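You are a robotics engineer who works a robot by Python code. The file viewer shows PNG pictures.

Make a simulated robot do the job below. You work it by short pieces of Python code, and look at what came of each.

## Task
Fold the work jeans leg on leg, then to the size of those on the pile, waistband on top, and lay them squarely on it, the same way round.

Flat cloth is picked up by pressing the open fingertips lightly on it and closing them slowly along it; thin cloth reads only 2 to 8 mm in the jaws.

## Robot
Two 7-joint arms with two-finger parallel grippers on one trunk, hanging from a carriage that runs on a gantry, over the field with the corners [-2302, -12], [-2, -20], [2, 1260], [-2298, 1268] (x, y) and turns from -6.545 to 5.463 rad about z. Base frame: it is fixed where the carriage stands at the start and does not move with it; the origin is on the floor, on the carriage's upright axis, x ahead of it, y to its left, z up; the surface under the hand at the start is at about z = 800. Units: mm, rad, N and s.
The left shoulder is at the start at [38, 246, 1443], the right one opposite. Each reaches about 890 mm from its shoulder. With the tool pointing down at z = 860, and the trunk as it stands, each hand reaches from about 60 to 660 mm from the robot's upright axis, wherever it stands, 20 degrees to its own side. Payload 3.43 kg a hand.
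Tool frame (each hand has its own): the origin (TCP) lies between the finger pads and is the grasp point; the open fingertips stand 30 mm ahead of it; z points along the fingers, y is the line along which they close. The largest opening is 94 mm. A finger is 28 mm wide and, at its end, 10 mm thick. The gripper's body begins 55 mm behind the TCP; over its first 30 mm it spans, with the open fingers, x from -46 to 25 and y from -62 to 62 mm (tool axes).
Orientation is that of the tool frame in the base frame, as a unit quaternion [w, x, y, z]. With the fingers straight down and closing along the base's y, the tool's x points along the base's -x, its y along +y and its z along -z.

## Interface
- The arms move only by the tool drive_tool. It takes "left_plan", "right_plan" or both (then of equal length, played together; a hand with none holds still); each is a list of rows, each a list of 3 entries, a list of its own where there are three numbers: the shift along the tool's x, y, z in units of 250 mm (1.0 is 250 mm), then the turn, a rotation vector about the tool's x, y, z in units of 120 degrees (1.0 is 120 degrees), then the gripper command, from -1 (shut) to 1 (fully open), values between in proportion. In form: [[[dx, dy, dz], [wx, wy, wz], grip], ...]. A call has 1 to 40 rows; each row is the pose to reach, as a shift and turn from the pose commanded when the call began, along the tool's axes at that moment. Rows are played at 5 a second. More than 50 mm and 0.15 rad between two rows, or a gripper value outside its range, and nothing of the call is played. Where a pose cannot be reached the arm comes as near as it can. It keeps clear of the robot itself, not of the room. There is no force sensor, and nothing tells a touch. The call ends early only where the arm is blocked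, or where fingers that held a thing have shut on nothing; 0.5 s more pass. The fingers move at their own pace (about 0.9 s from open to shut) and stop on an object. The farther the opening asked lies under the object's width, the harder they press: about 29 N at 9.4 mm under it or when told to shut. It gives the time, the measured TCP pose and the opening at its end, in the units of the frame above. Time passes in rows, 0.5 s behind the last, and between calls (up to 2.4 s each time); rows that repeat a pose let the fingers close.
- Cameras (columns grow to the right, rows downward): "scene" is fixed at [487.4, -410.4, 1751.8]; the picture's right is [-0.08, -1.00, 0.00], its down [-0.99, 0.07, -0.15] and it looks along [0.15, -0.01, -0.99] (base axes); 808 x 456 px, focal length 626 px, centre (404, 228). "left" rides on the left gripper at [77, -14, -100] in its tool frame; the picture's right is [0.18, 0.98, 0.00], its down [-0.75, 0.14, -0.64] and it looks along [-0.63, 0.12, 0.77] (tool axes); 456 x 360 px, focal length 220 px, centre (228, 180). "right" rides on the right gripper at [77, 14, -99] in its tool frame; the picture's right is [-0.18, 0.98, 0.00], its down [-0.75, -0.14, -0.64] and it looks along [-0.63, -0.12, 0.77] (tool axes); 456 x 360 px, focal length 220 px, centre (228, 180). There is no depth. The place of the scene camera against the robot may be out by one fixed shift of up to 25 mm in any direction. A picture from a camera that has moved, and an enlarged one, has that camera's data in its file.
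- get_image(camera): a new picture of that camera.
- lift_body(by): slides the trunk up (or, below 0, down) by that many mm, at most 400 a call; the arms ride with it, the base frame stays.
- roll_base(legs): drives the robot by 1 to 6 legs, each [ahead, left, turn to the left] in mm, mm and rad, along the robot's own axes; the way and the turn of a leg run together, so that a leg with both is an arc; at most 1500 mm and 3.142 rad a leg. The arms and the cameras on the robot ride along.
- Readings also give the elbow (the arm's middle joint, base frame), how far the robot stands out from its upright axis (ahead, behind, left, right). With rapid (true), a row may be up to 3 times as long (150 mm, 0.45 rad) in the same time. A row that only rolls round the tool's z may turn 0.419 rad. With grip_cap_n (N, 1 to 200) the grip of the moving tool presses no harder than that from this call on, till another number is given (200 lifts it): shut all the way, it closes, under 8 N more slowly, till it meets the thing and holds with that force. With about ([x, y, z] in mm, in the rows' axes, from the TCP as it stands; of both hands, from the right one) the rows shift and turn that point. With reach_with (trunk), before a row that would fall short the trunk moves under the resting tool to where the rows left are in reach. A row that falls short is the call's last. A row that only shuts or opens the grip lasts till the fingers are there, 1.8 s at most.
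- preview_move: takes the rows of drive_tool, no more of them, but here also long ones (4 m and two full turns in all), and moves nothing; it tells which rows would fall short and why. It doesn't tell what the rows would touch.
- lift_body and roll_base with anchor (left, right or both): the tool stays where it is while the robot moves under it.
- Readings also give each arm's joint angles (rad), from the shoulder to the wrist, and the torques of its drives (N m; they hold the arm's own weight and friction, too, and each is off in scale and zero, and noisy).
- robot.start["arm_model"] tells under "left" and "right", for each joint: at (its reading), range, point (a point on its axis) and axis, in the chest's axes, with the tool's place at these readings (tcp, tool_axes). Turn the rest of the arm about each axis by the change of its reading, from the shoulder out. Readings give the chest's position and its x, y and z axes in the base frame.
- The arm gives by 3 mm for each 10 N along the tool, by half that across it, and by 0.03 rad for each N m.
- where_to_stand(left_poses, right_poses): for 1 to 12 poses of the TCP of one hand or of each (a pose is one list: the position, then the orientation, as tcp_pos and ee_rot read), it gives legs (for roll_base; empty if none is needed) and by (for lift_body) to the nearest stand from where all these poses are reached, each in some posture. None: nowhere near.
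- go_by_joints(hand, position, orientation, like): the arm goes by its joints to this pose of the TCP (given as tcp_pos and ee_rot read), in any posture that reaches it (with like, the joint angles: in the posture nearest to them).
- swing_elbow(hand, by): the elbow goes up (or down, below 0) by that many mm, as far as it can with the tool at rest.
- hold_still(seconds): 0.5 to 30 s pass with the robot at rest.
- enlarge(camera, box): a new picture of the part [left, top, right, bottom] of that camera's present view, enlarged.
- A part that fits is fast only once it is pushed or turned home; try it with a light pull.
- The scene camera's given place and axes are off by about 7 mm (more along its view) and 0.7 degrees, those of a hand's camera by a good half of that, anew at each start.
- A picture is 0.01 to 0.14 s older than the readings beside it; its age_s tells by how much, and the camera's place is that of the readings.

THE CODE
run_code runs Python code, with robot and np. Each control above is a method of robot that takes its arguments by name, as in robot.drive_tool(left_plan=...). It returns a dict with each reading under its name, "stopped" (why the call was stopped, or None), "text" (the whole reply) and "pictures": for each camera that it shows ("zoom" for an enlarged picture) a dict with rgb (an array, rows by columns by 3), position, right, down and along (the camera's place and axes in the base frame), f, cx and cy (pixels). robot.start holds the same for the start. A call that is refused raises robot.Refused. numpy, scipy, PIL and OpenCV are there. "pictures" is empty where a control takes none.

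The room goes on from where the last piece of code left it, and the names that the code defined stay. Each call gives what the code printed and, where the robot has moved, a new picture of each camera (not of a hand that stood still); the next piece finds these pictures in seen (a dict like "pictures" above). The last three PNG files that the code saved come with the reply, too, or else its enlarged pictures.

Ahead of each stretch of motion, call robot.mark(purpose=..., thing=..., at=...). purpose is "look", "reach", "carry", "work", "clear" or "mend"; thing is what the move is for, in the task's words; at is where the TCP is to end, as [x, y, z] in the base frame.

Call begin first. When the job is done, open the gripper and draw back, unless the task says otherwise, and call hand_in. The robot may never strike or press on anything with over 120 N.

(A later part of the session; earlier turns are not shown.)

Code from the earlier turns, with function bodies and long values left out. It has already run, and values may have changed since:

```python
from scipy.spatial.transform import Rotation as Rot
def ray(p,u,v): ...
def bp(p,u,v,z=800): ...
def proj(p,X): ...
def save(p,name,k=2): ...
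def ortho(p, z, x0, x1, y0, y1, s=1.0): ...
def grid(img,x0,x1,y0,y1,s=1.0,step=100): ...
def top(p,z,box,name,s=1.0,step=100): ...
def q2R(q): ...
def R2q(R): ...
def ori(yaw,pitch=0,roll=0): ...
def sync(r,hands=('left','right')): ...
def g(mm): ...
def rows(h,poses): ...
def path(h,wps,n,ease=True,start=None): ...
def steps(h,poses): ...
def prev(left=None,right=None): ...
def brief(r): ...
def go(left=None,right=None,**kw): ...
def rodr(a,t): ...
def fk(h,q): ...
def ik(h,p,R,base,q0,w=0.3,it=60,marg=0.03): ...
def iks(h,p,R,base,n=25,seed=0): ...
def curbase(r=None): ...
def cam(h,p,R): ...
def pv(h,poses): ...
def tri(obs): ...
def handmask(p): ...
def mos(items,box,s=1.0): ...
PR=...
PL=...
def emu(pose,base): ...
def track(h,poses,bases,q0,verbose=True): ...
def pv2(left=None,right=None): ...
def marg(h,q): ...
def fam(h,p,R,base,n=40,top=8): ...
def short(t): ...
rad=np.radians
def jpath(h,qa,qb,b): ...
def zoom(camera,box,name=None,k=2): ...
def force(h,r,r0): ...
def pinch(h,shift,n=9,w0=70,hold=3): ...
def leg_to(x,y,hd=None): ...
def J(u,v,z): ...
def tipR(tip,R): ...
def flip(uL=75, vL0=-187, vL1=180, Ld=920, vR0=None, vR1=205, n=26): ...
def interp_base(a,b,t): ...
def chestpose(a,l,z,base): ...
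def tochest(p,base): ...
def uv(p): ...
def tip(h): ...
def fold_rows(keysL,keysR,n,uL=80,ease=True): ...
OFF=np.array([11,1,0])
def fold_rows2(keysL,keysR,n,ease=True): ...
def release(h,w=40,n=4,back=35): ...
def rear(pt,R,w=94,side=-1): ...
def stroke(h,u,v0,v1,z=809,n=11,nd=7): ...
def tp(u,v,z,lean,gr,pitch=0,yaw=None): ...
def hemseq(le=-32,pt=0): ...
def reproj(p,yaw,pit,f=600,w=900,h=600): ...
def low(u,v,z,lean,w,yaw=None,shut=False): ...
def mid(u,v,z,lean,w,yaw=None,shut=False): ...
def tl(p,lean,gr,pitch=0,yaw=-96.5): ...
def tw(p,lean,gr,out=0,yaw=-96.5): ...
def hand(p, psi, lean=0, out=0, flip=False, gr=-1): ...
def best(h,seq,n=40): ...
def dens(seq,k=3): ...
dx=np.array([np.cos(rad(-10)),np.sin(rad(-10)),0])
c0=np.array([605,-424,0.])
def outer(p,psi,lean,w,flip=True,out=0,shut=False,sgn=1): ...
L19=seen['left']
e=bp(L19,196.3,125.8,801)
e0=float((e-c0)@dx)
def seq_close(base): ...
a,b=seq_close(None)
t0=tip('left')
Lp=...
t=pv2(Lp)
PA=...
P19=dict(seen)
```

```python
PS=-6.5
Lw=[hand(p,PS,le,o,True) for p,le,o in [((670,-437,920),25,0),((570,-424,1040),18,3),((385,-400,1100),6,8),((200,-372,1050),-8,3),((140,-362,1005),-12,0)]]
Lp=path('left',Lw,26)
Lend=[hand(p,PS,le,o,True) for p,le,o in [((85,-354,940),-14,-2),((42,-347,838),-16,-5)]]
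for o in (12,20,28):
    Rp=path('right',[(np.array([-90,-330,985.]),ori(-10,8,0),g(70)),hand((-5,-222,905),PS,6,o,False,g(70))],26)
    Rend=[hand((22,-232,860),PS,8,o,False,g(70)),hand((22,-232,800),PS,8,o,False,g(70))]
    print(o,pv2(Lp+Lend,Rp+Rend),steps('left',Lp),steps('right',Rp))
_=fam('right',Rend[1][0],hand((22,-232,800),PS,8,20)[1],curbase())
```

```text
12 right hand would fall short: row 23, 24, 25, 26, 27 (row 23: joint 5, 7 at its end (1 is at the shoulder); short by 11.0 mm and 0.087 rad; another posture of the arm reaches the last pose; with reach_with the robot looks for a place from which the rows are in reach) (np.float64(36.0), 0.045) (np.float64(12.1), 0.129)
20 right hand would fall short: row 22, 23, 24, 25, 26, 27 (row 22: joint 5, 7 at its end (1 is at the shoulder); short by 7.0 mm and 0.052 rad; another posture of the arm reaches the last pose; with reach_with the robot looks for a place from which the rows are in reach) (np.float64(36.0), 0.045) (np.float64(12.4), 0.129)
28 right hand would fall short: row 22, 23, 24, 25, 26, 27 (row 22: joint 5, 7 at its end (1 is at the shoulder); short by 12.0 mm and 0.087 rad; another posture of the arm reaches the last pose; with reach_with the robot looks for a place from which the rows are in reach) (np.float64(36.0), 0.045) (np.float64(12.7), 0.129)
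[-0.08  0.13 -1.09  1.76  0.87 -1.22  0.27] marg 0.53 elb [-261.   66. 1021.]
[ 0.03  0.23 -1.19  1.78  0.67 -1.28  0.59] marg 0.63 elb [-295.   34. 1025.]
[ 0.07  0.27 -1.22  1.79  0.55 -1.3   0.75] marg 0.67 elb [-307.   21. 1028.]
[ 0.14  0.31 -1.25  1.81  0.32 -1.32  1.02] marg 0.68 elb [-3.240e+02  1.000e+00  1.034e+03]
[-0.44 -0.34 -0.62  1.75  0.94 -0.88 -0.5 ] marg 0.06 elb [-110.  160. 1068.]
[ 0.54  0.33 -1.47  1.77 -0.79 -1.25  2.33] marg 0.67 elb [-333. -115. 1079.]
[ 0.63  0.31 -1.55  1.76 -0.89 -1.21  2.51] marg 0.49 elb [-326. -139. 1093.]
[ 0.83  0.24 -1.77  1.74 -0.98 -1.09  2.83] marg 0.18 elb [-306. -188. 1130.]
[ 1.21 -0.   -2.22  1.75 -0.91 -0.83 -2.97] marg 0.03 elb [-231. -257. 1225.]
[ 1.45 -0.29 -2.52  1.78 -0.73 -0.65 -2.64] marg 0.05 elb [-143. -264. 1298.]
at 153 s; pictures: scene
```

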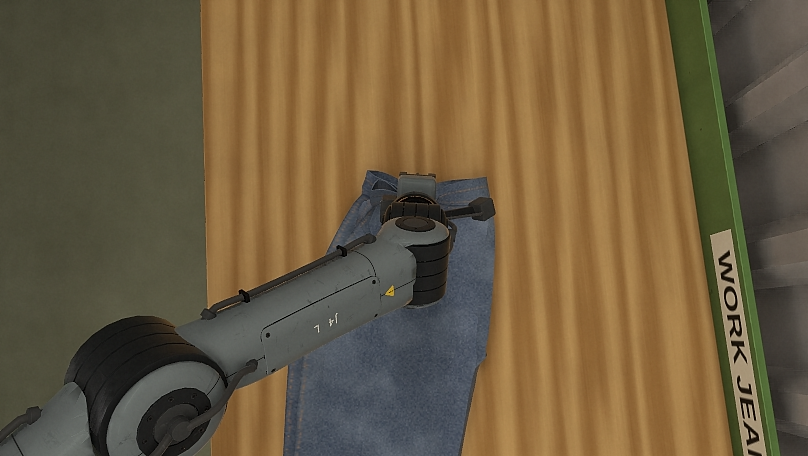

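```python
def pair(M,psi,leanL,leanR,outL=-3,outR=20,sep=115,dn=(0,20)):
    """M: midpoint of the tips; dn: offset of the left tip from the right one (along psi, up)"""
    a=np.array([np.cos(rad(psi)),np.sin(rad(psi)),0]); y=np.array([-a[1],a[0],0]); off=a*dn[0]+np.array([0,0,dn[1]]); M=np.array(M,float)
    return hand(M-y*sep/2+off/2,psi,leanL,outL,True),hand(M+y*sep/2-off/2,psi,leanR,outR,False)
def carry(bH,bE,hl=0,el=-15):
    bA_=curbase(); bC=(bA_[0],bA_[1],bA_[2],bH[3])
    K=[(((35,-290,820),-6.5,-10,5,-3,20,115,(0,30)),bA_),(((70,-295,1000),-6.5,-5,0,-3,20,115,(15,15)),bA_),(((70,-295,1000+bH[3]-bA_[3]),-6.5,0,0,-3,20,115,(20,0)),bC)]
    M=np.array(K[-1][0][0]); M2=Rot.from_euler('z',bH[2]-bC[2]).apply(M-[bC[0],bC[1],0])+[bH[0],bH[1],0]
    K+=[((M2,-6.5+np.degrees(bH[2]-bC[2]),0,0,-3,20,115,(20,0)),bH),(((M2+[-248,-240,1195])/2,50,hl/2,hl/2,-3,20,115,(20,0)),bH),(((-248,-240,1195),100,hl,hl,-3,20,115,(20,0)),bH),
        (((-222,-385,1070),100,(hl+el)/2,(hl+el)/2,-3,20,115,(18,8)),bH),(((-222,-385,1070),100,(hl+el)/2,(hl+el)/2,-3,20,115,(18,8)),bE),(((-200,-505,970),100,el,el,-3,20,115,(10,15)),bE),(((-186,-578,865),100,el,el,-3,20,115,(0,30)),bE)]
    return [(pair(*k)[0],b) for k,b in K],[(pair(*k)[1],b) for k,b in K]
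qL0=[1.44,0.35,-2.17,1.5,-0.73,0.12,-0.47]
def ev(sL,sR,qR0,show=False):
    oL=track('left',[s[0] for s in dens(sL)],[s[1] for s in dens(sL)],qL0,False); oR=track('right',[s[0] for s in dens(sR)],[s[1] for s in dens(sR)],qR0,False)
    if show:
        for x,y in zip(oL[::3],oR[::3]): print(x[0].round(2),round(x[1]),'|',y[0].round(2),round(y[1]))
    return [round(x[1]) for x in oL[::3]],[round(x[1]) for x in oR[::3]]
for bH,bE in [((-290,110,rad(-80),1550),(-290,0,rad(-80),1420)),((-290,40,rad(-80),1500),(-290,40,rad(-80),1500)),((-290,150,rad(-80),1600),(-290,10,rad(-80),1420))]:
    sL,sR=carry(bH,bE)
    for qR0 in ([0.14,0.31,-1.25,1.81,0.32,-1.32,1.02],[0.63,0.31,-1.55,1.76,-0.89,-1.21,2.51]):
        print(bH,ev(sL,sR,qR0))
sL,sR=carry((-290,150,rad(-80),1600),(-290,10,rad(-80),1420)); ev(sL,sR,[0.63,0.31,-1.55,1.76,-0.89,-1.21,2.51],True)
```

```text
(-290, 110, np.float64(-1.3962634015954636), 1550) ([0, 0, 0, 0, 0, 0, 0, 0, 0, 0], [0, 5, 9, 9, 0, 23, 0, 2, 0, 0])
(-290, 110, np.float64(-1.3962634015954636), 1550) ([0, 0, 0, 0, 0, 0, 0, 0, 0, 0], [0, 5, 9, 9, 0, 23, 0, 2, 0, 0])
(-290, 40, np.float64(-1.3962634015954636), 1500) ([0, 0, 0, 0, 0, 0, 0, 0, 0, 1], [0, 5, 9, 9, 0, 44, 0, 0, 0, 1])
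(-290, 40, np.float64(-1.3962634015954636), 1500) ([0, 0, 0, 0, 0, 0, 0, 0, 0, 1], [0, 5, 9, 9, 0, 44, 0, 0, 0, 1])
(-290, 150, np.float64(-1.3962634015954636), 1600) ([0, 0, 0, 0, 0, 0, 0, 0, 0, 0], [0, 5, 9, 9, 0, 4, 0, 2, 0, 0])
(-290, 150, np.float64(-1.3962634015954636), 1600) ([0, 0, 0, 0, 0, 0, 0, 0, 0, 0], [0, 5, 9, 9, 0, 4, 0, 2, 0, 0])
[ 1.44  0.26 -2.17  1.52 -0.79  0.01 -0.37] 0 | [ 0.55  0.2  -1.41  1.67 -1.07 -1.3   2.55] 0
[ 1.79  0.41 -2.05  1.85 -1.07  0.16 -0.22] 0 | [ 0.33  0.06 -1.18  2.04 -0.   -1.98  1.26] 5
[ 1.79  0.34 -2.07  1.81 -1.12  0.16 -0.2 ] 0 | [ 0.33  0.07 -1.18  2.05 -0.   -1.98  1.25] 9
[ 1.79  0.34 -2.07  1.81 -1.12  0.16 -0.2 ] 0 | [ 0.33  0.07 -1.18  2.05 -0.   -1.98  1.25] 9
[ 1.67  0.36 -1.98  1.83 -1.16  0.04  0.57] 0 | [-0.15  0.03 -0.59  2.26 -0.06 -1.78 -0.07] 0
[ 1.53  0.3  -1.88  1.89 -1.22 -0.13  1.57] 0 | [-0.05 -0.37 -0.03  2.04 -0.06 -1.98 -1.51] 4
[ 1.35  0.12 -2.03  1.2  -0.94 -0.13  1.11] 0 | [ 0.28 -0.32  0.16  1.34 -0.04 -1.47 -1.6 ] 0
[ 1.64  0.39 -1.82  2.07 -1.31 -0.18  1.66] 0 | [-0.03 -0.32 -0.18  2.15 -0.   -1.98 -1.4 ] 2
[ 1.48  0.31 -1.94  1.59 -1.04 -0.33  1.25] 0 | [ 0.13 -0.34 -0.01  1.68  0.   -1.54 -1.51] 0
[ 1.3   0.12 -2.03  1.01 -0.82 -0.16  0.95] 0 | [ 0.37 -0.31  0.16  1.08 -0.03 -1.17 -1.57] 0
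at 153 s; pictures: none, as the robot has not moved
```

```python
def pair(M,psi,leanL,leanR,outL=-3,outR=20,sep=115,dn=(0,20)):
    a=np.array([np.cos(rad(psi)),np.sin(rad(psi)),0]); y=np.array([-a[1],a[0],0]); off=a*dn[0]+np.array([0,0,dn[1]]); M=np.array(M,float)
    return hand(M-y*sep/2+off/2,psi,leanL,OL,True),hand(M+y*sep/2-off/2,psi,leanR,OR,True)
Lw=[hand(p,PS,le,o,True) for p,le,o in [((670,-437,920),25,0),((570,-424,1040),18,3),((385,-400,1100),6,8),((200,-372,1050),-8,0),((140,-362,1005),-12,-5)]]
for OL,OR in [(-10,20),(-14,16),(-18,14),(-8,26)]:
  for bH,bE in [((-290,110,rad(-80),1550),(-290,0,rad(-80),1420)),((-290,40,rad(-80),1490),(-290,40,rad(-80),1490))]:
    sL,sR=carry(bH,bE)
    Ls=Lw+[hand((42,-347,838),PS,-12,OL,True),hand((42,-347,838),PS,-12,OL,True)]
    Rs=[(np.array([-90,-330,985.]),ori(62,-5,-5),g(70))]*2+[hand((-20,-215,905),PS,6,OR,True)]*4+[hand((22,-232,800),PS,8,OR,True)]
    print(OL,OR,bH[1],ev(sL,sR,[1.3,0.1,-2.1,1.75,-0.95,-0.7,0.17]))
    print('    ',pv2(Ls+[emu(*s) for s in sL],Rs+[emu(*s) for s in sR]))
```

```text
-10 20 110 ([0, 0, 0, 0, 0, 0, 0, 0, 0, 0], [0, 0, 0, 0, 0, 0, 0, 0, 0, 0])
     every row is in reach
-10 20 40 ([0, 0, 0, 0, 0, 0, 0, 0, 0, 0], [0, 0, 0, 0, 0, 0, 0, 0, 0, 0])
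     every row is in reach
-14 16 110 ([0, 0, 0, 0, 0, 0, 0, 0, 0, 0], [0, 0, 0, 0, 0, 0, 0, 0, 0, 0])
     every row is in reach
-14 16 40 ([0, 0, 0, 0, 0, 0, 0, 0, 0, 0], [0, 0, 0, 0, 0, 0, 0, 0, 0, 0])
     every row is in reach
-18 14 110 ([0, 0, 0, 0, 0, 0, 0, 0, 0, 0], [0, 0, 0, 0, 0, 0, 0, 0, 0, 0])
     every row is in reach
-18 14 40 ([0, 0, 0, 0, 0, 0, 0, 0, 0, 0], [0, 0, 0, 0, 0, 0, 0, 0, 0, 0])
     every row is in reach
-8 26 110 ([0, 0, 0, 0, 0, 0, 0, 0, 0, 0], [0, 0, 0, 0, 0, 0, 0, 0, 0, 0])
     every row is in reach
-8 26 40 ([0, 0, 0, 0, 0, 0, 0, 0, 0, 0], [0, 0, 0, 0, 0, 0, 0, 0, 0, 0])
     every row is in reach
at 153 s; pictures: scene
```

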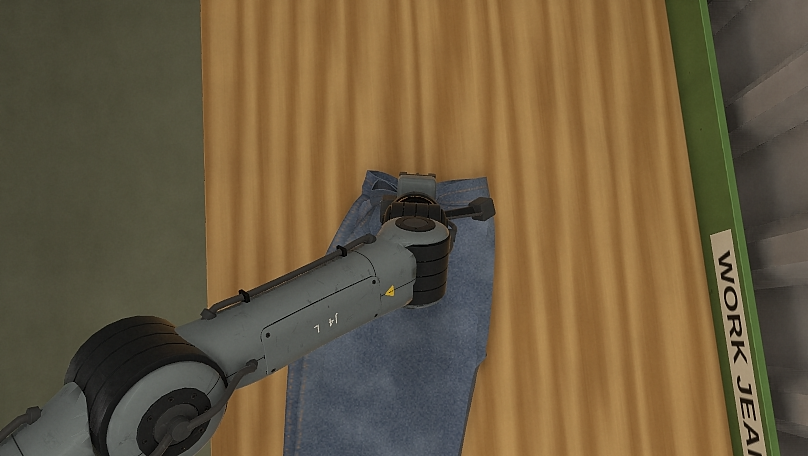

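```python
OL,OR=-8,17
Lp=path('left',Lw,26)
Rp=path('right',[(np.array([-85,-320,965.]),ori(64,-5,-5),g(70)),hand((-15,-225,900),PS,6,OR,True,g(70))],16); Rp+=[Rp[-1]]*10
t=pv2(Lp,Rp); print(t,steps('left',Lp),steps('right',Rp))
if 'every row' in t:
    robot.mark(purpose="work", thing="work jeans (fold the waist third over)", at=[48,-347,868])
    r=go(Lp,Rp)
```

```text
every row is in reach (np.float64(36.0), 0.049) (np.float64(16.5), 0.053)
t 159.7 stopped None base [1.9, 85.0, -1.609] chest [-1.1, 81.8, 1359.6]
left [146.9, -366.9, 1036.0] cmd [ 145.9 -365.2 1034.2] dang 0.008 w 11.3 elbow [429.0, -250.0, 1396.0] 
   q [1.749, 0.695, -2.016, 1.873, -1.063, 0.213, -0.466] 
   tq [17.58, -1.22, 9.75, -1.37, 0.35, 0.45, -0.05]
right [-16.8, -215.8, 927.9] cmd [ -17.1 -216.   928.5] dang 0.006 w 70.2 elbow [-267.0, -281.0, 1284.0] 
   q [1.388, 0.101, -2.044, 2.068, -1.25, -0.705, 0.45] 
   tq [16.48, -0.73, 7.7, 3.72, -0.03, -0.3, -0.03]
EXTRA ["left joints allow a turn about the tool's z of: [2.618, -3.491]", "right joints allow a turn about the tool's z of: [2.618, -3.665]"]
at 160 s; pictures: scene, right, left
```

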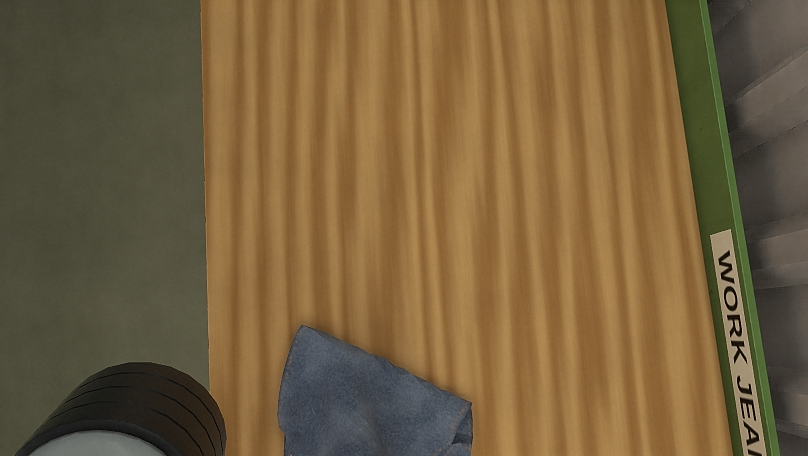

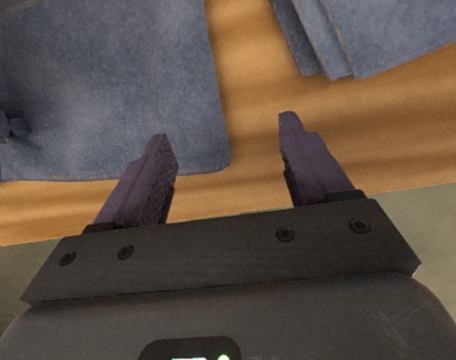

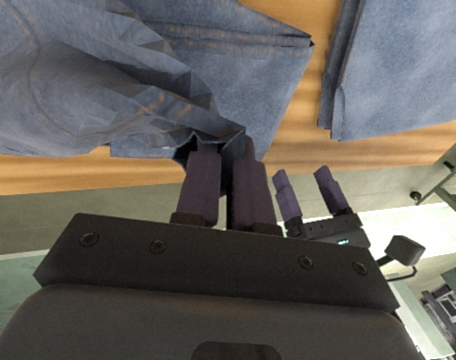

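```python
P20=dict(seen)
zl=zoom('left',[0,0,290,229],'zl.png')
zs=zoom('scene',[240,290,520,456],'zs.png',1.4)
for n,q_ in dict(o=(302,325),i=(472,402),o2=(279,405)).items(): print(n,(bp(P20['scene'],*q_,820)+OFF).round())
for n,q_ in dict(ki=(313,43),k2=(262,160)).items(): print(n,bp(P20['left'],*q_,812).round())
for n,q_ in dict(ko=(230,168),k1=(222,100),k2=(205,0)).items(): print(n,bp(P20['right'],*q_,812).round())
```

```text
o [ 508. -260.  820.]
i [ 380. -499.  820.]
o2 [ 397. -221.  820.]
ki [ -14. -380.  812.]
k2 [  14. -170.  812.]
ko [  11. -180.  812.]
k1 [  -0. -253.  812.]
k2 [  -8. -335.  812.]
at 160 s; pictures: zl.png, zs.png
```

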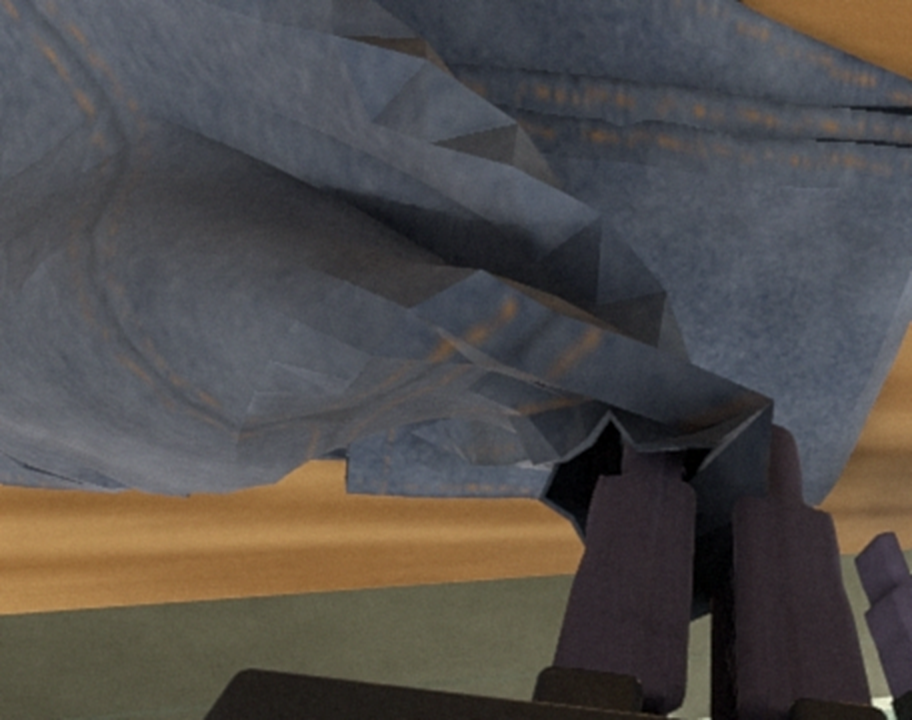

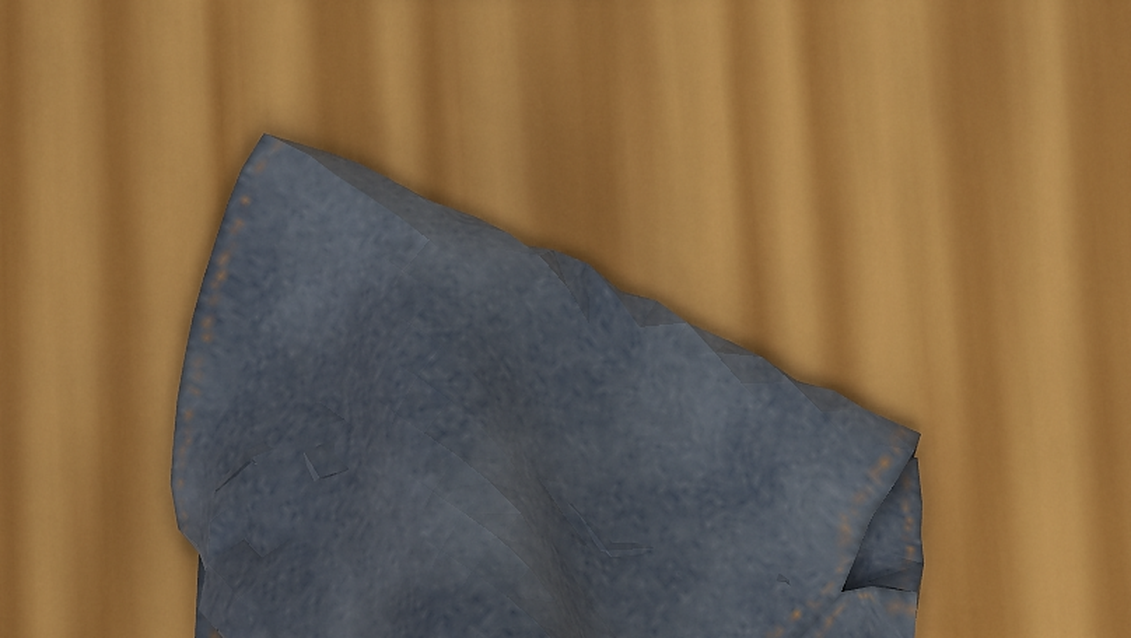

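```python
L20=P20['left']; print(L20['position'])
big=zoom('left',[0,0,228,180])
V_=reproj(big,50,52,f=700,w=1100,h=800); save(V_,'a.png',1.1)
zr=zoom('right',[0,0,228,180],'zr.png')
for q_ in [(15,10),(30,78),(77,136),(137,112),(152,86),(245,128),(172,158)]:
    print(q_,[bp(L20,*q_,z).round()[:2].tolist() for z in (830,900,950,1000)])
```

```text
[ 172.9 -455.5 1123.5]
(15, 10) [[316.0, -398.0], [282.0, -412.0], [258.0, -422.0], [233.0, -431.0]]
(30, 78) [[334.0, -335.0], [296.0, -364.0], [268.0, -384.0], [241.0, -405.0]]
(77, 136) [[315.0, -255.0], [281.0, -302.0], [257.0, -337.0], [233.0, -371.0]]
(137, 112) [[228.0, -291.0], [215.0, -330.0], [205.0, -358.0], [196.0, -386.0]]
(152, 86) [[203.0, -327.0], [196.0, -357.0], [190.0, -379.0], [185.0, -401.0]]
(245, 128) [[68.0, -259.0], [93.0, -306.0], [111.0, -340.0], [129.0, -373.0]]
(172, 158) [[188.0, -204.0], [185.0, -264.0], [182.0, -307.0], [179.0, -350.0]]
at 160 s; pictures: a.png, zr.png
```

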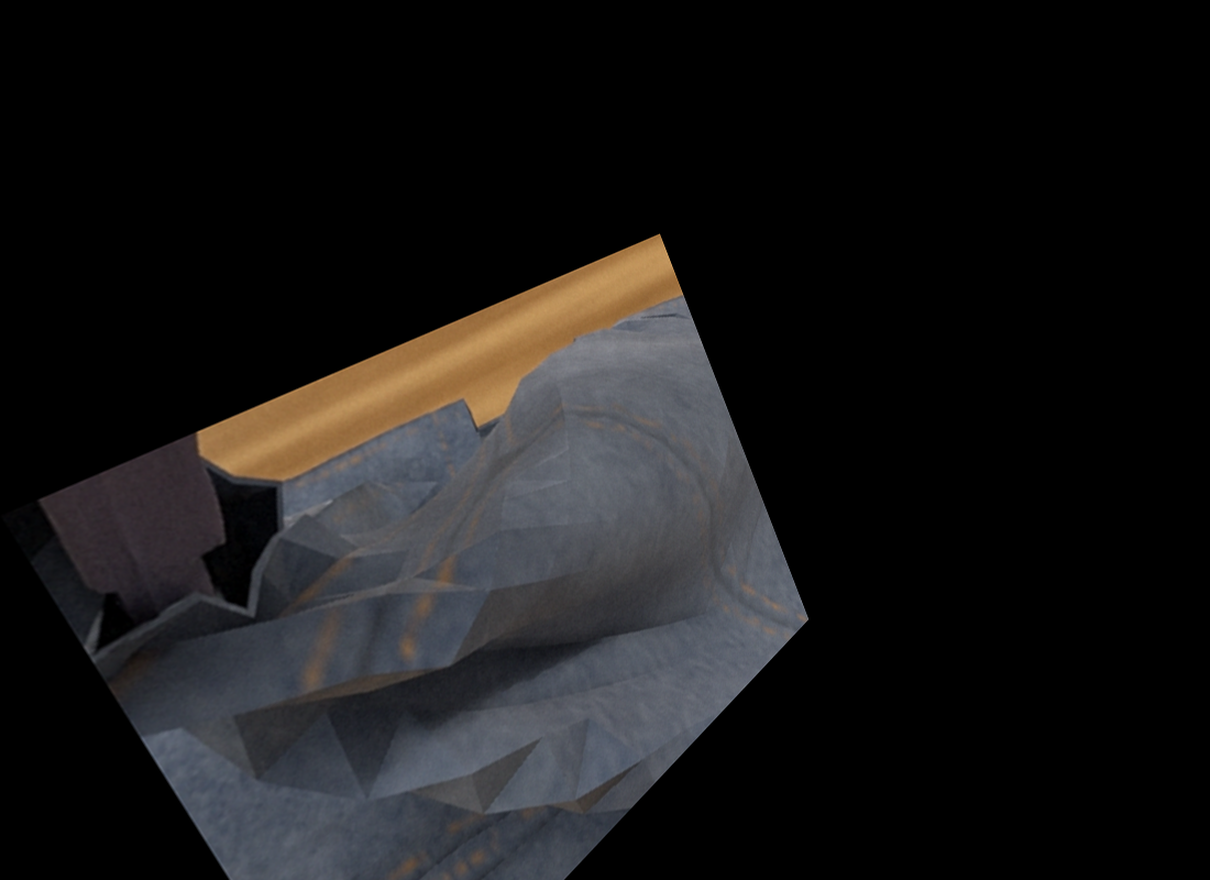

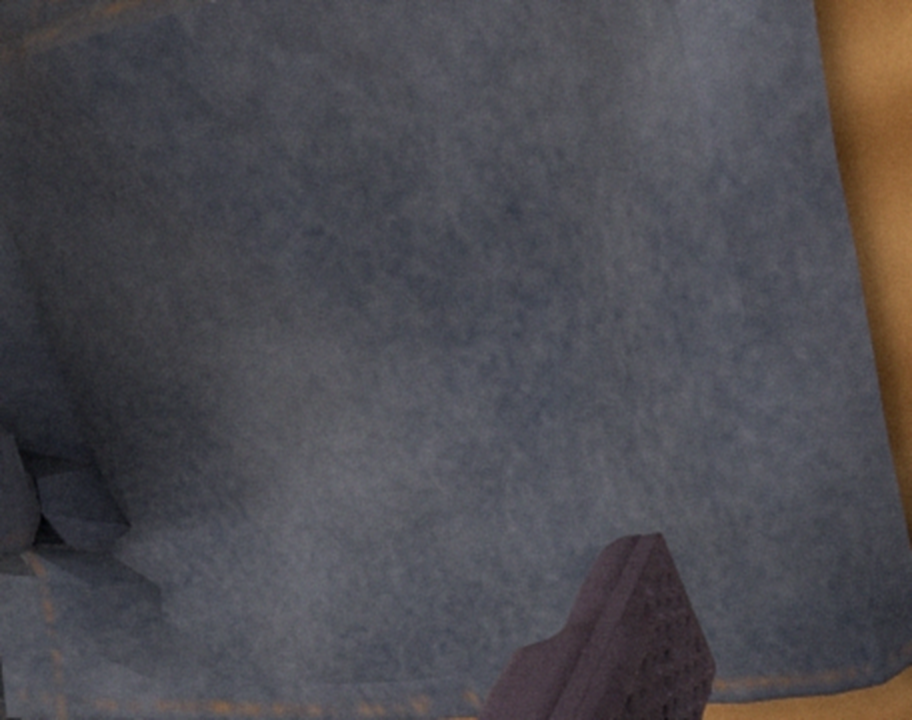

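```python
for tpos,le,o in [((10,-215,925),52,22),((0,-215,930),45,20)]:
    tg=hand(tpos,PS,le,o,True,g(94)); c=cam('right',tg[0],tg[1])
    print(c['position'].round(),[proj(c,x).round().tolist() for x in [(140,-362,1005),(280,-300,900),(300,-220,830),(250,-430,850),(200,-250,830)]])
    Rp=path('right',[tg],8); t=pv2(right=Rp); print(t,steps('right',Rp))
    if 'every row' in t: break
if 'every row' in t:
    robot.mark(purpose="look", thing="work jeans (near half of the waist)", at=tg[0].tolist())
    r=go(right=Rp); PA=robot.get_image(camera='right')['pictures']['right']
    big=zoom('right',[0,0,290,229]); save(big,'b.png',2); save(reproj(big,0,25,f=600,w=1100,h=800),'a.png',1.1)
```

```text
[-106. -248. 1016.] [[18.0, -106.0], [132.0, 51.0], [173.0, 107.0], [168.0, -58.0], [201.0, 91.0]]
every row is in reach (np.float64(2.8), 0.127)
t 162.1 stopped None base [1.9, 85.0, -1.609] chest [-1.0, 81.9, 1360.1]
left [147.1, -366.7, 1036.3] cmd [ 145.9 -365.2 1034.2] dang 0.008 w 11.3 elbow [429.0, -250.0, 1396.0] 
   q [1.749, 0.695, -2.018, 1.873, -1.063, 0.211, -0.466] 
   tq [17.1, 0.16, 9.8, -0.87, 0.46, 0.51, -0.05]
right [-12.5, -205.7, 940.9] cmd [ -12.7 -205.4  942.1] dang 0.006 w 91.8 elbow [-473.0, -163.0, 1220.0] 
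   q [1.073, 0.768, -2.189, 2.183, 0.265, -0.445, -1.185] 
   tq [12.03, 2.14, 5.88, 7.59, 1.43, 0.66, -0.04]
EXTRA ["right joints allow a turn about the tool's z of: [4.363, -1.92]"]
at 162 s; pictures: scene, right, b.png, a.png
```

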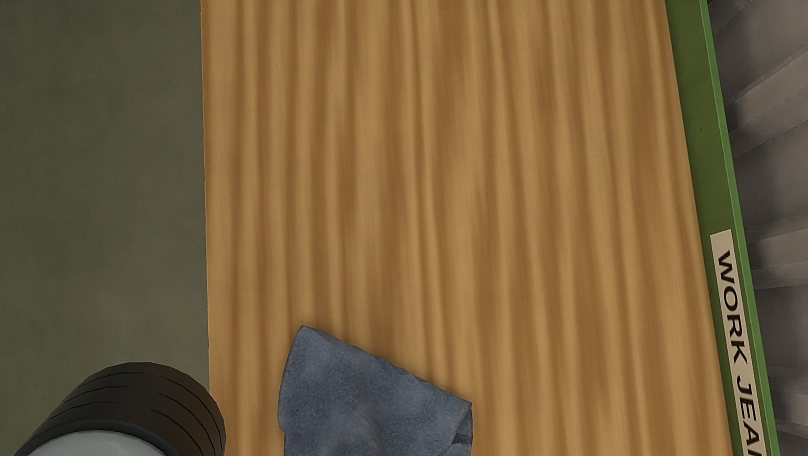

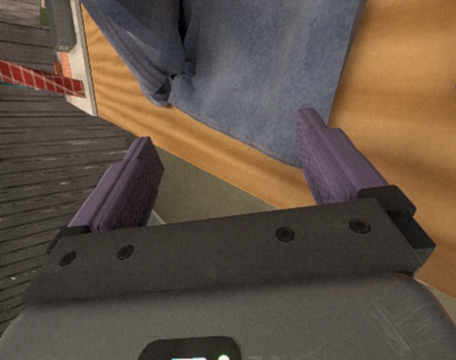

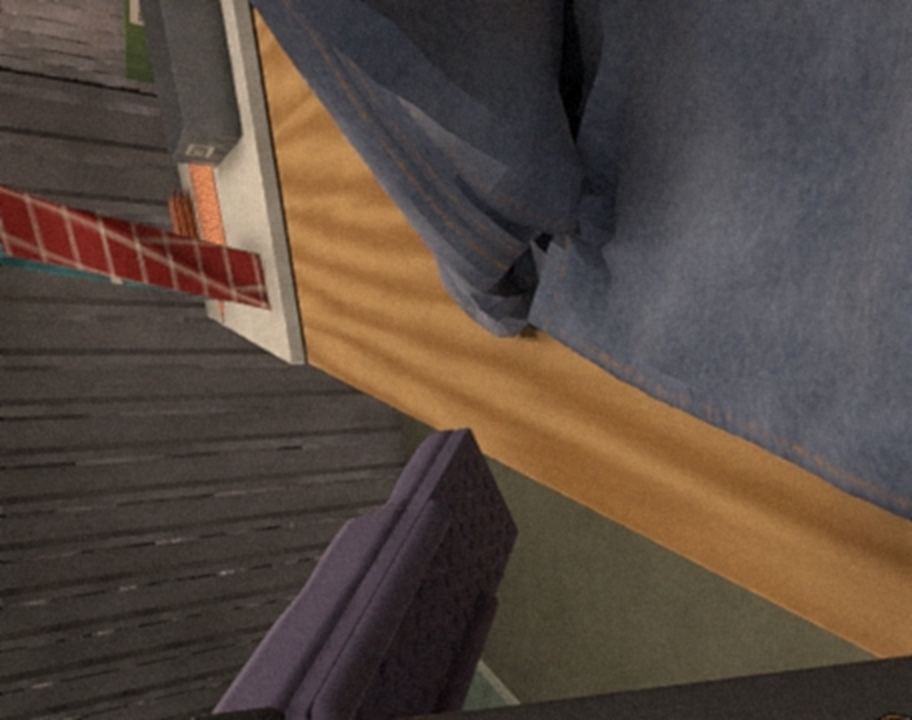

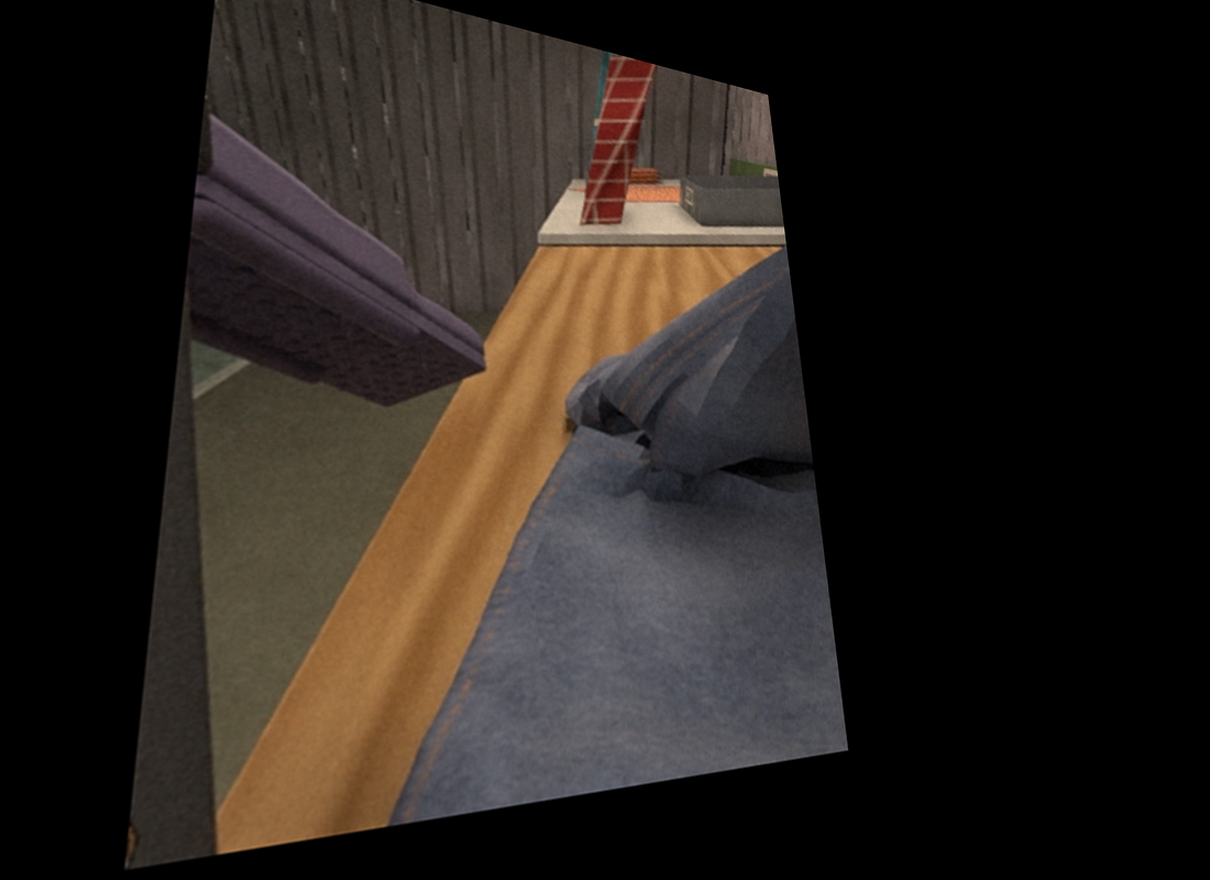

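```python
a=path('left',[hand((88,-355,945),PS,-14,-3,True),hand((52,-349,885),PS,-16,-3,True),hand((36,-347,840),PS,-16,-3,True)],11)
t=pv2(a); print(t,steps('left',a))
if 'every row' in t:
    robot.mark(purpose="work", thing="work jeans (fold the waist third over)", at=a[-1][0].tolist())
    r=go(a); PA=robot.get_image(camera='right')['pictures']['right']
    big=zoom('right',[0,0,290,229]); save(reproj(big,-5,30,f=600,w=1100,h=800),'a.png',1.1); zl=zoom('left',[0,0,290,229],'zl.png')
```

```text
every row is in reach (np.float64(22.9), 0.013)
t 165.1 stopped None base [1.9, 85.0, -1.609] chest [-0.9, 81.9, 1361.2]
left [44.4, -351.2, 871.3] cmd [  44.  -349.4  868.8] dang 0.004 w 11.3 elbow [338.0, -284.0, 1283.0] 
   q [1.374, 0.398, -2.059, 1.573, -0.78, -0.003, -0.492] 
   tq [17.61, -0.61, 9.23, 0.86, 1.01, 0.62, -0.17]
right [-12.3, -205.5, 940.9] cmd [ -12.7 -205.4  942.1] dang 0.006 w 91.8 elbow [-473.0, -163.0, 1220.0] 
   q [1.072, 0.766, -2.189, 2.18, 0.267, -0.443, -1.185] 
   tq [12.27, 1.62, 5.97, 7.57, 1.39, 0.6, -0.07]
EXTRA ["left joints allow a turn about the tool's z of: [2.793, -3.84]"]
at 165 s; pictures: scene, left, a.png, zl.png
```

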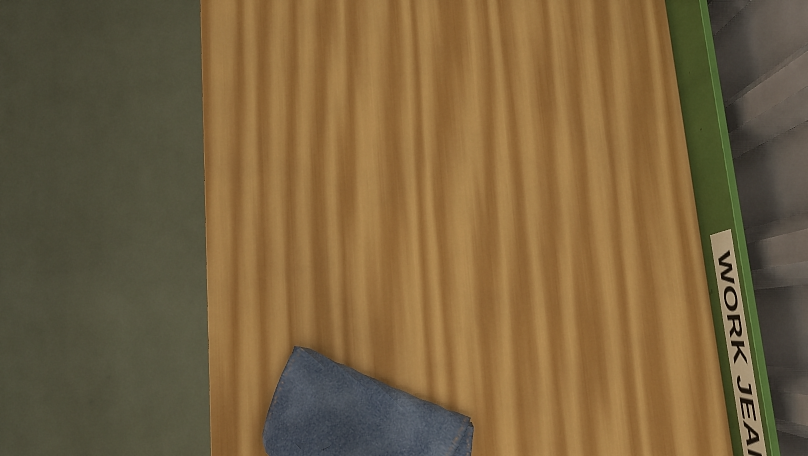

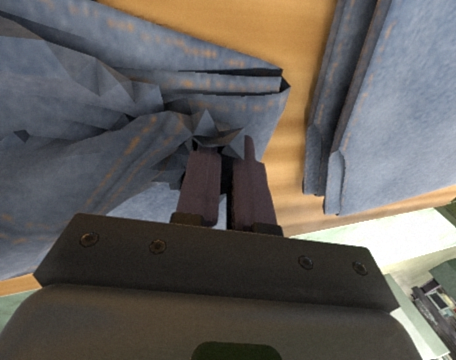

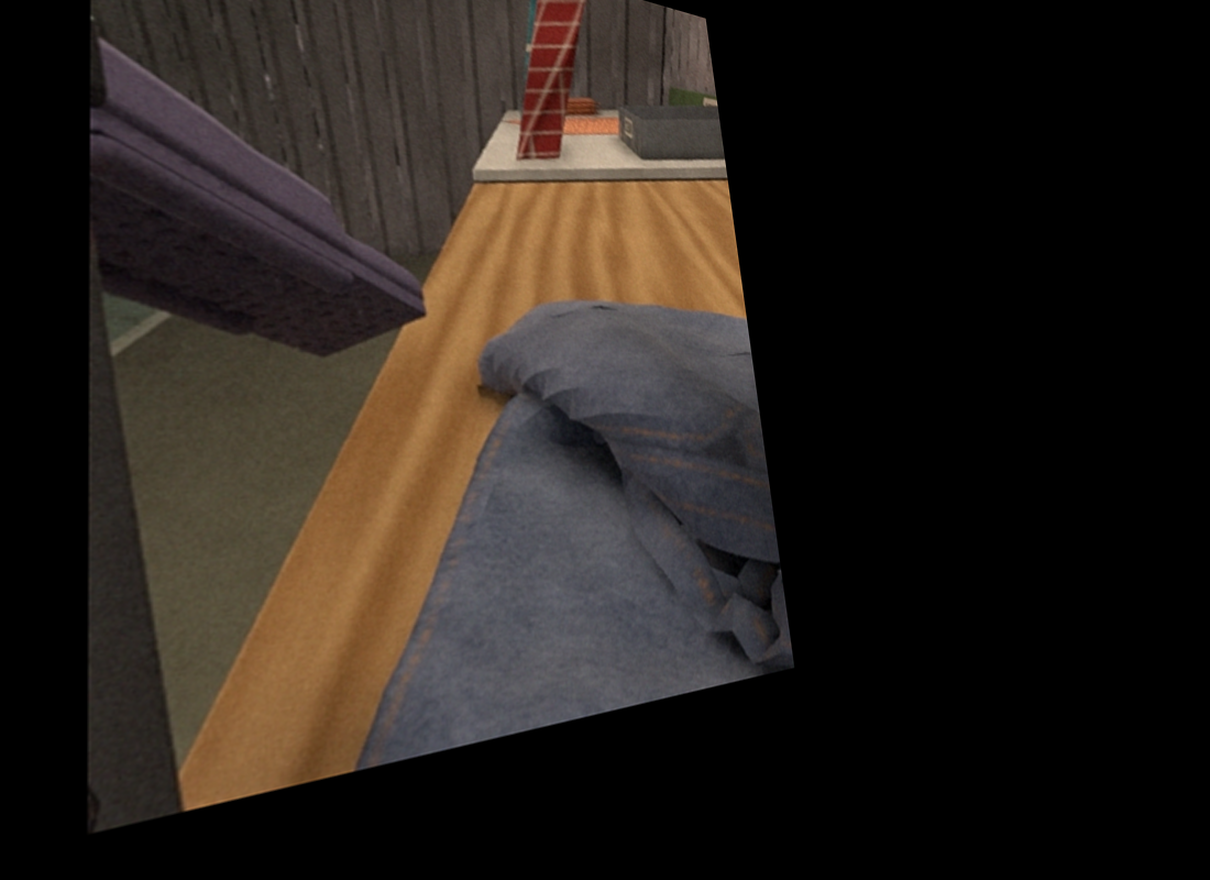

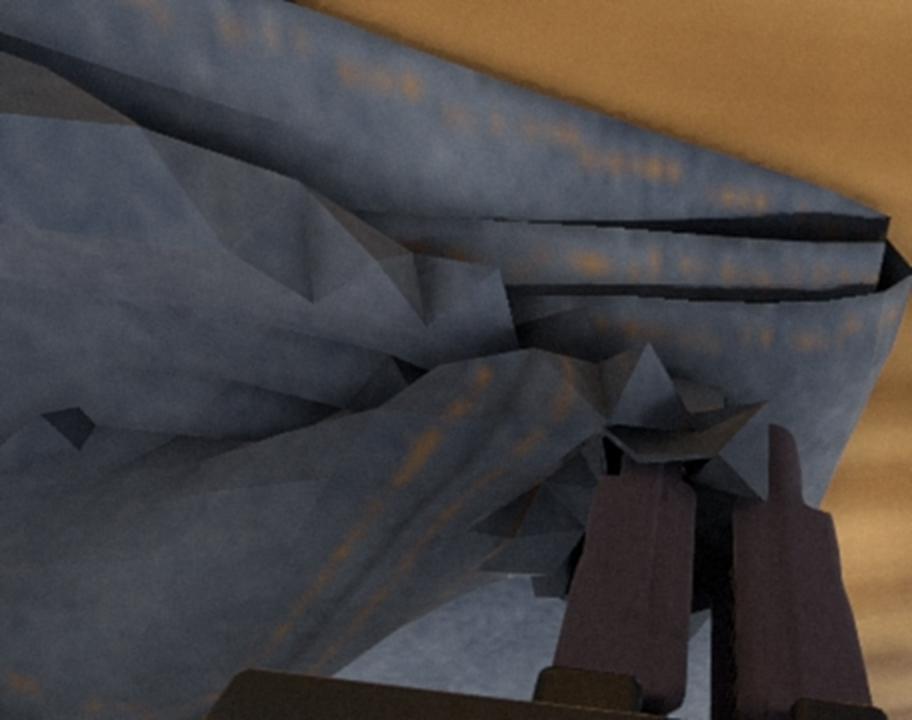

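```python
a=[hand((36,-347,840),PS,-15,-3,True,g(24)),hand((34,-347,841),PS,-13,-3,True,g(36)),hand((32,-347,843),PS,-11,-3,True,g(44)),hand((30,-347,850),PS,-10,-3,True,g(44))]
b=path('left',[hand((35,-350,900),PS,-6,-2,True,g(44)),hand((150,-385,1010),PS,0,4,True,g(94))],10,start=a[-1])
t=pv2(a+b); print(t,steps('left',a+b))
if 'every row' in t:
    robot.mark(purpose="mend", thing="work jeans (near half of the waistband)", at=b[-1][0].tolist())
    r=go(a+b); PA=robot.get_image(camera='right')['pictures']['right']; PB=robot.get_image(camera='left')['pictures']['left']
    big=zoom('right',[0,0,290,229]); save(reproj(big,-5,30,f=600,w=1100,h=800),'a.png',1.1); save(PB,'b.png',2.5)
    mos([(robot.get_image(camera='scene')['pictures']['scene'],825,None),(PB,830,PL)],(-150,550,-560,-130),1.8).save('m.png')
```

```text
every row is in reach (np.float64(27.4), 0.035)
t 168.7 stopped None base [1.9, 85.0, -1.609] chest [-1.2, 81.9, 1360.1]
left [151.0, -384.6, 1042.6] cmd [ 150.2 -382.9 1039.9] dang 0.009 w 94.0 elbow [401.0, -264.0, 1411.0] 
   q [1.789, 0.599, -2.028, 1.911, -1.169, 0.0, -0.361] 
   tq [16.59, 0.07, 9.11, -1.35, -0.18, 0.03, -0.05]
right [-12.6, -205.5, 941.0] cmd [ -12.7 -205.4  942.1] dang 0.006 w 91.8 elbow [-473.0, -163.0, 1220.0] 
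   q [1.073, 0.768, -2.189, 2.183, 0.265, -0.445, -1.185] 
   tq [13.2, 2.45, 6.23, 7.62, 1.31, 0.55, 0.0]
EXTRA ["left joints allow a turn about the tool's z of: [2.793, -3.316]"]
at 169 s; pictures: scene, left, a.png, b.png, m.png
```

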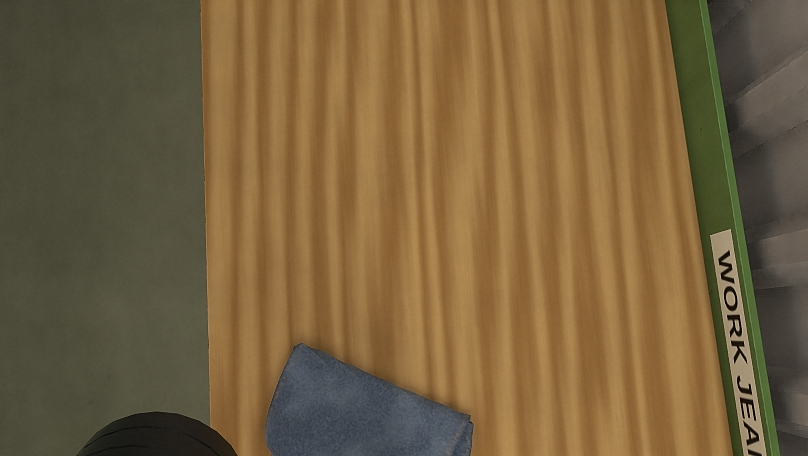

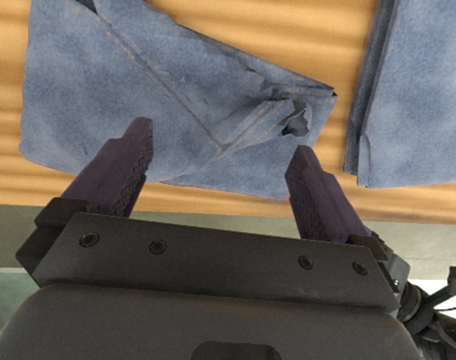

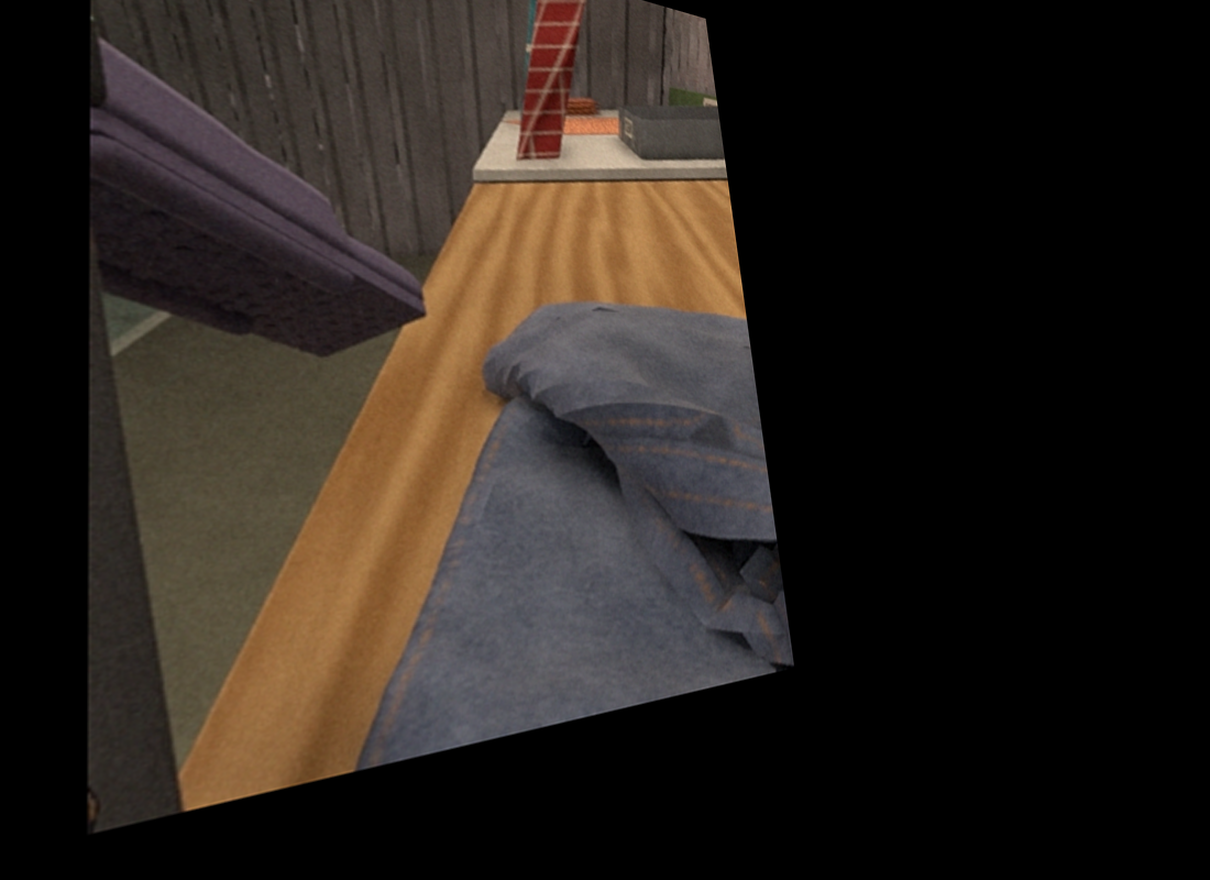

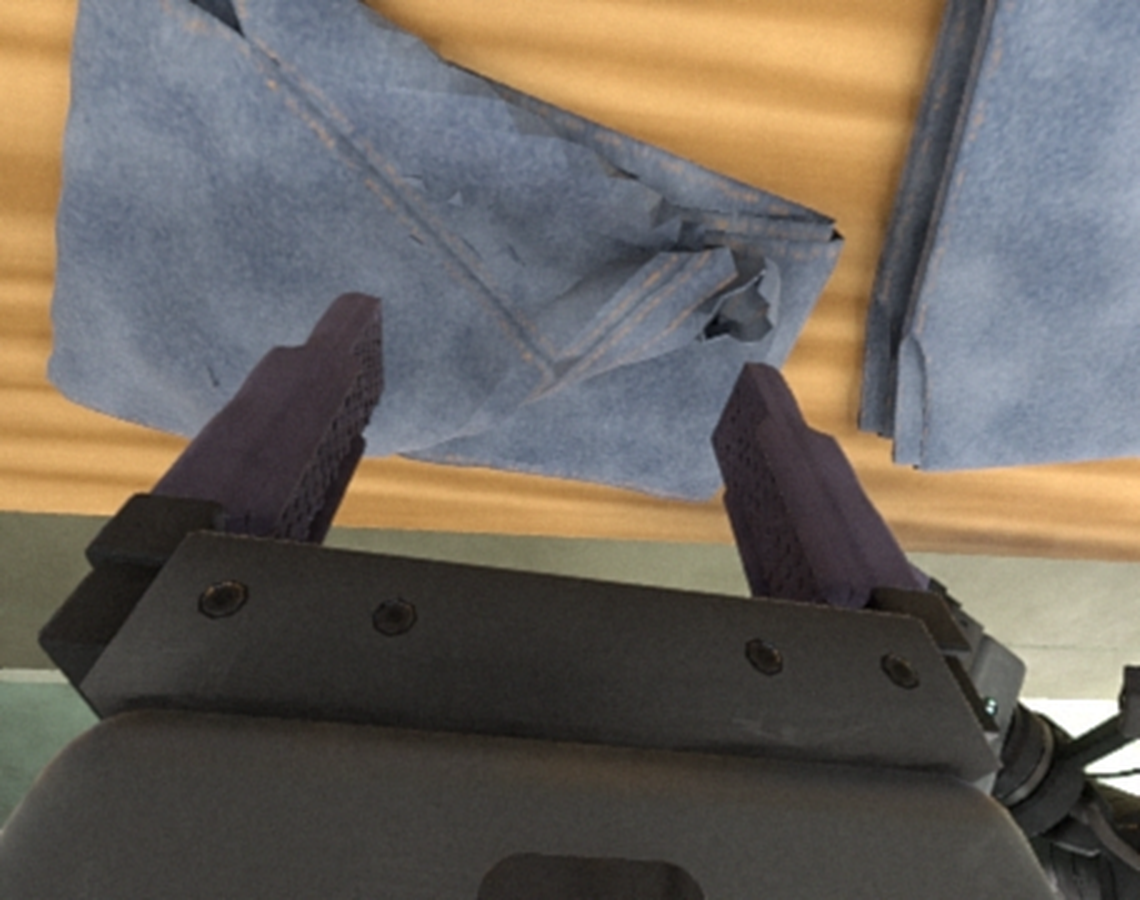

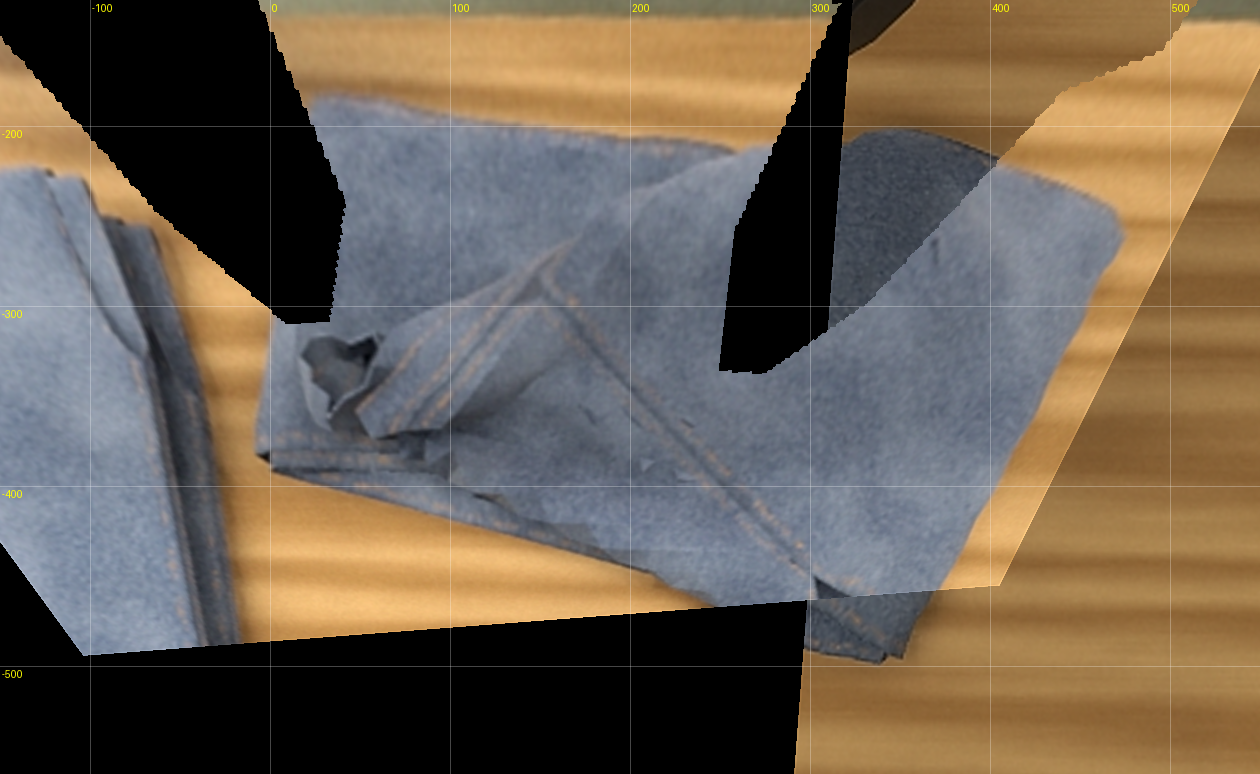

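```python
zl=zoom('left',[170,60,340,194],'zl.png'); zr=zoom('right',[90,0,260,134]); VR=reproj(zr,-12,28,f=1400,w=1000,h=700); save(VR,'a.png',1.0)
VB=reproj(big,-5,30,f=600,w=1100,h=800)
print('yoke',tri([(PB,221,149),(VB,712/1.1,428/1.1)]))
print('crotch',tri([(PB,97,14),(seen['scene'],441,452)]), bp(PB,97,14,835))
```

```text
yoke (array([ 150.7, -315. ,  874.7]), [[1.5, -2.6], [-6.9, -4.5]])
crotch (array([ 304.4, -449.9,  826.3]), [[0.3, 1.0], [0.6, -0.1]]) [ 300.52237207 -450.93449889  835.        ]
at 169 s; pictures: zl.png, a.png
```

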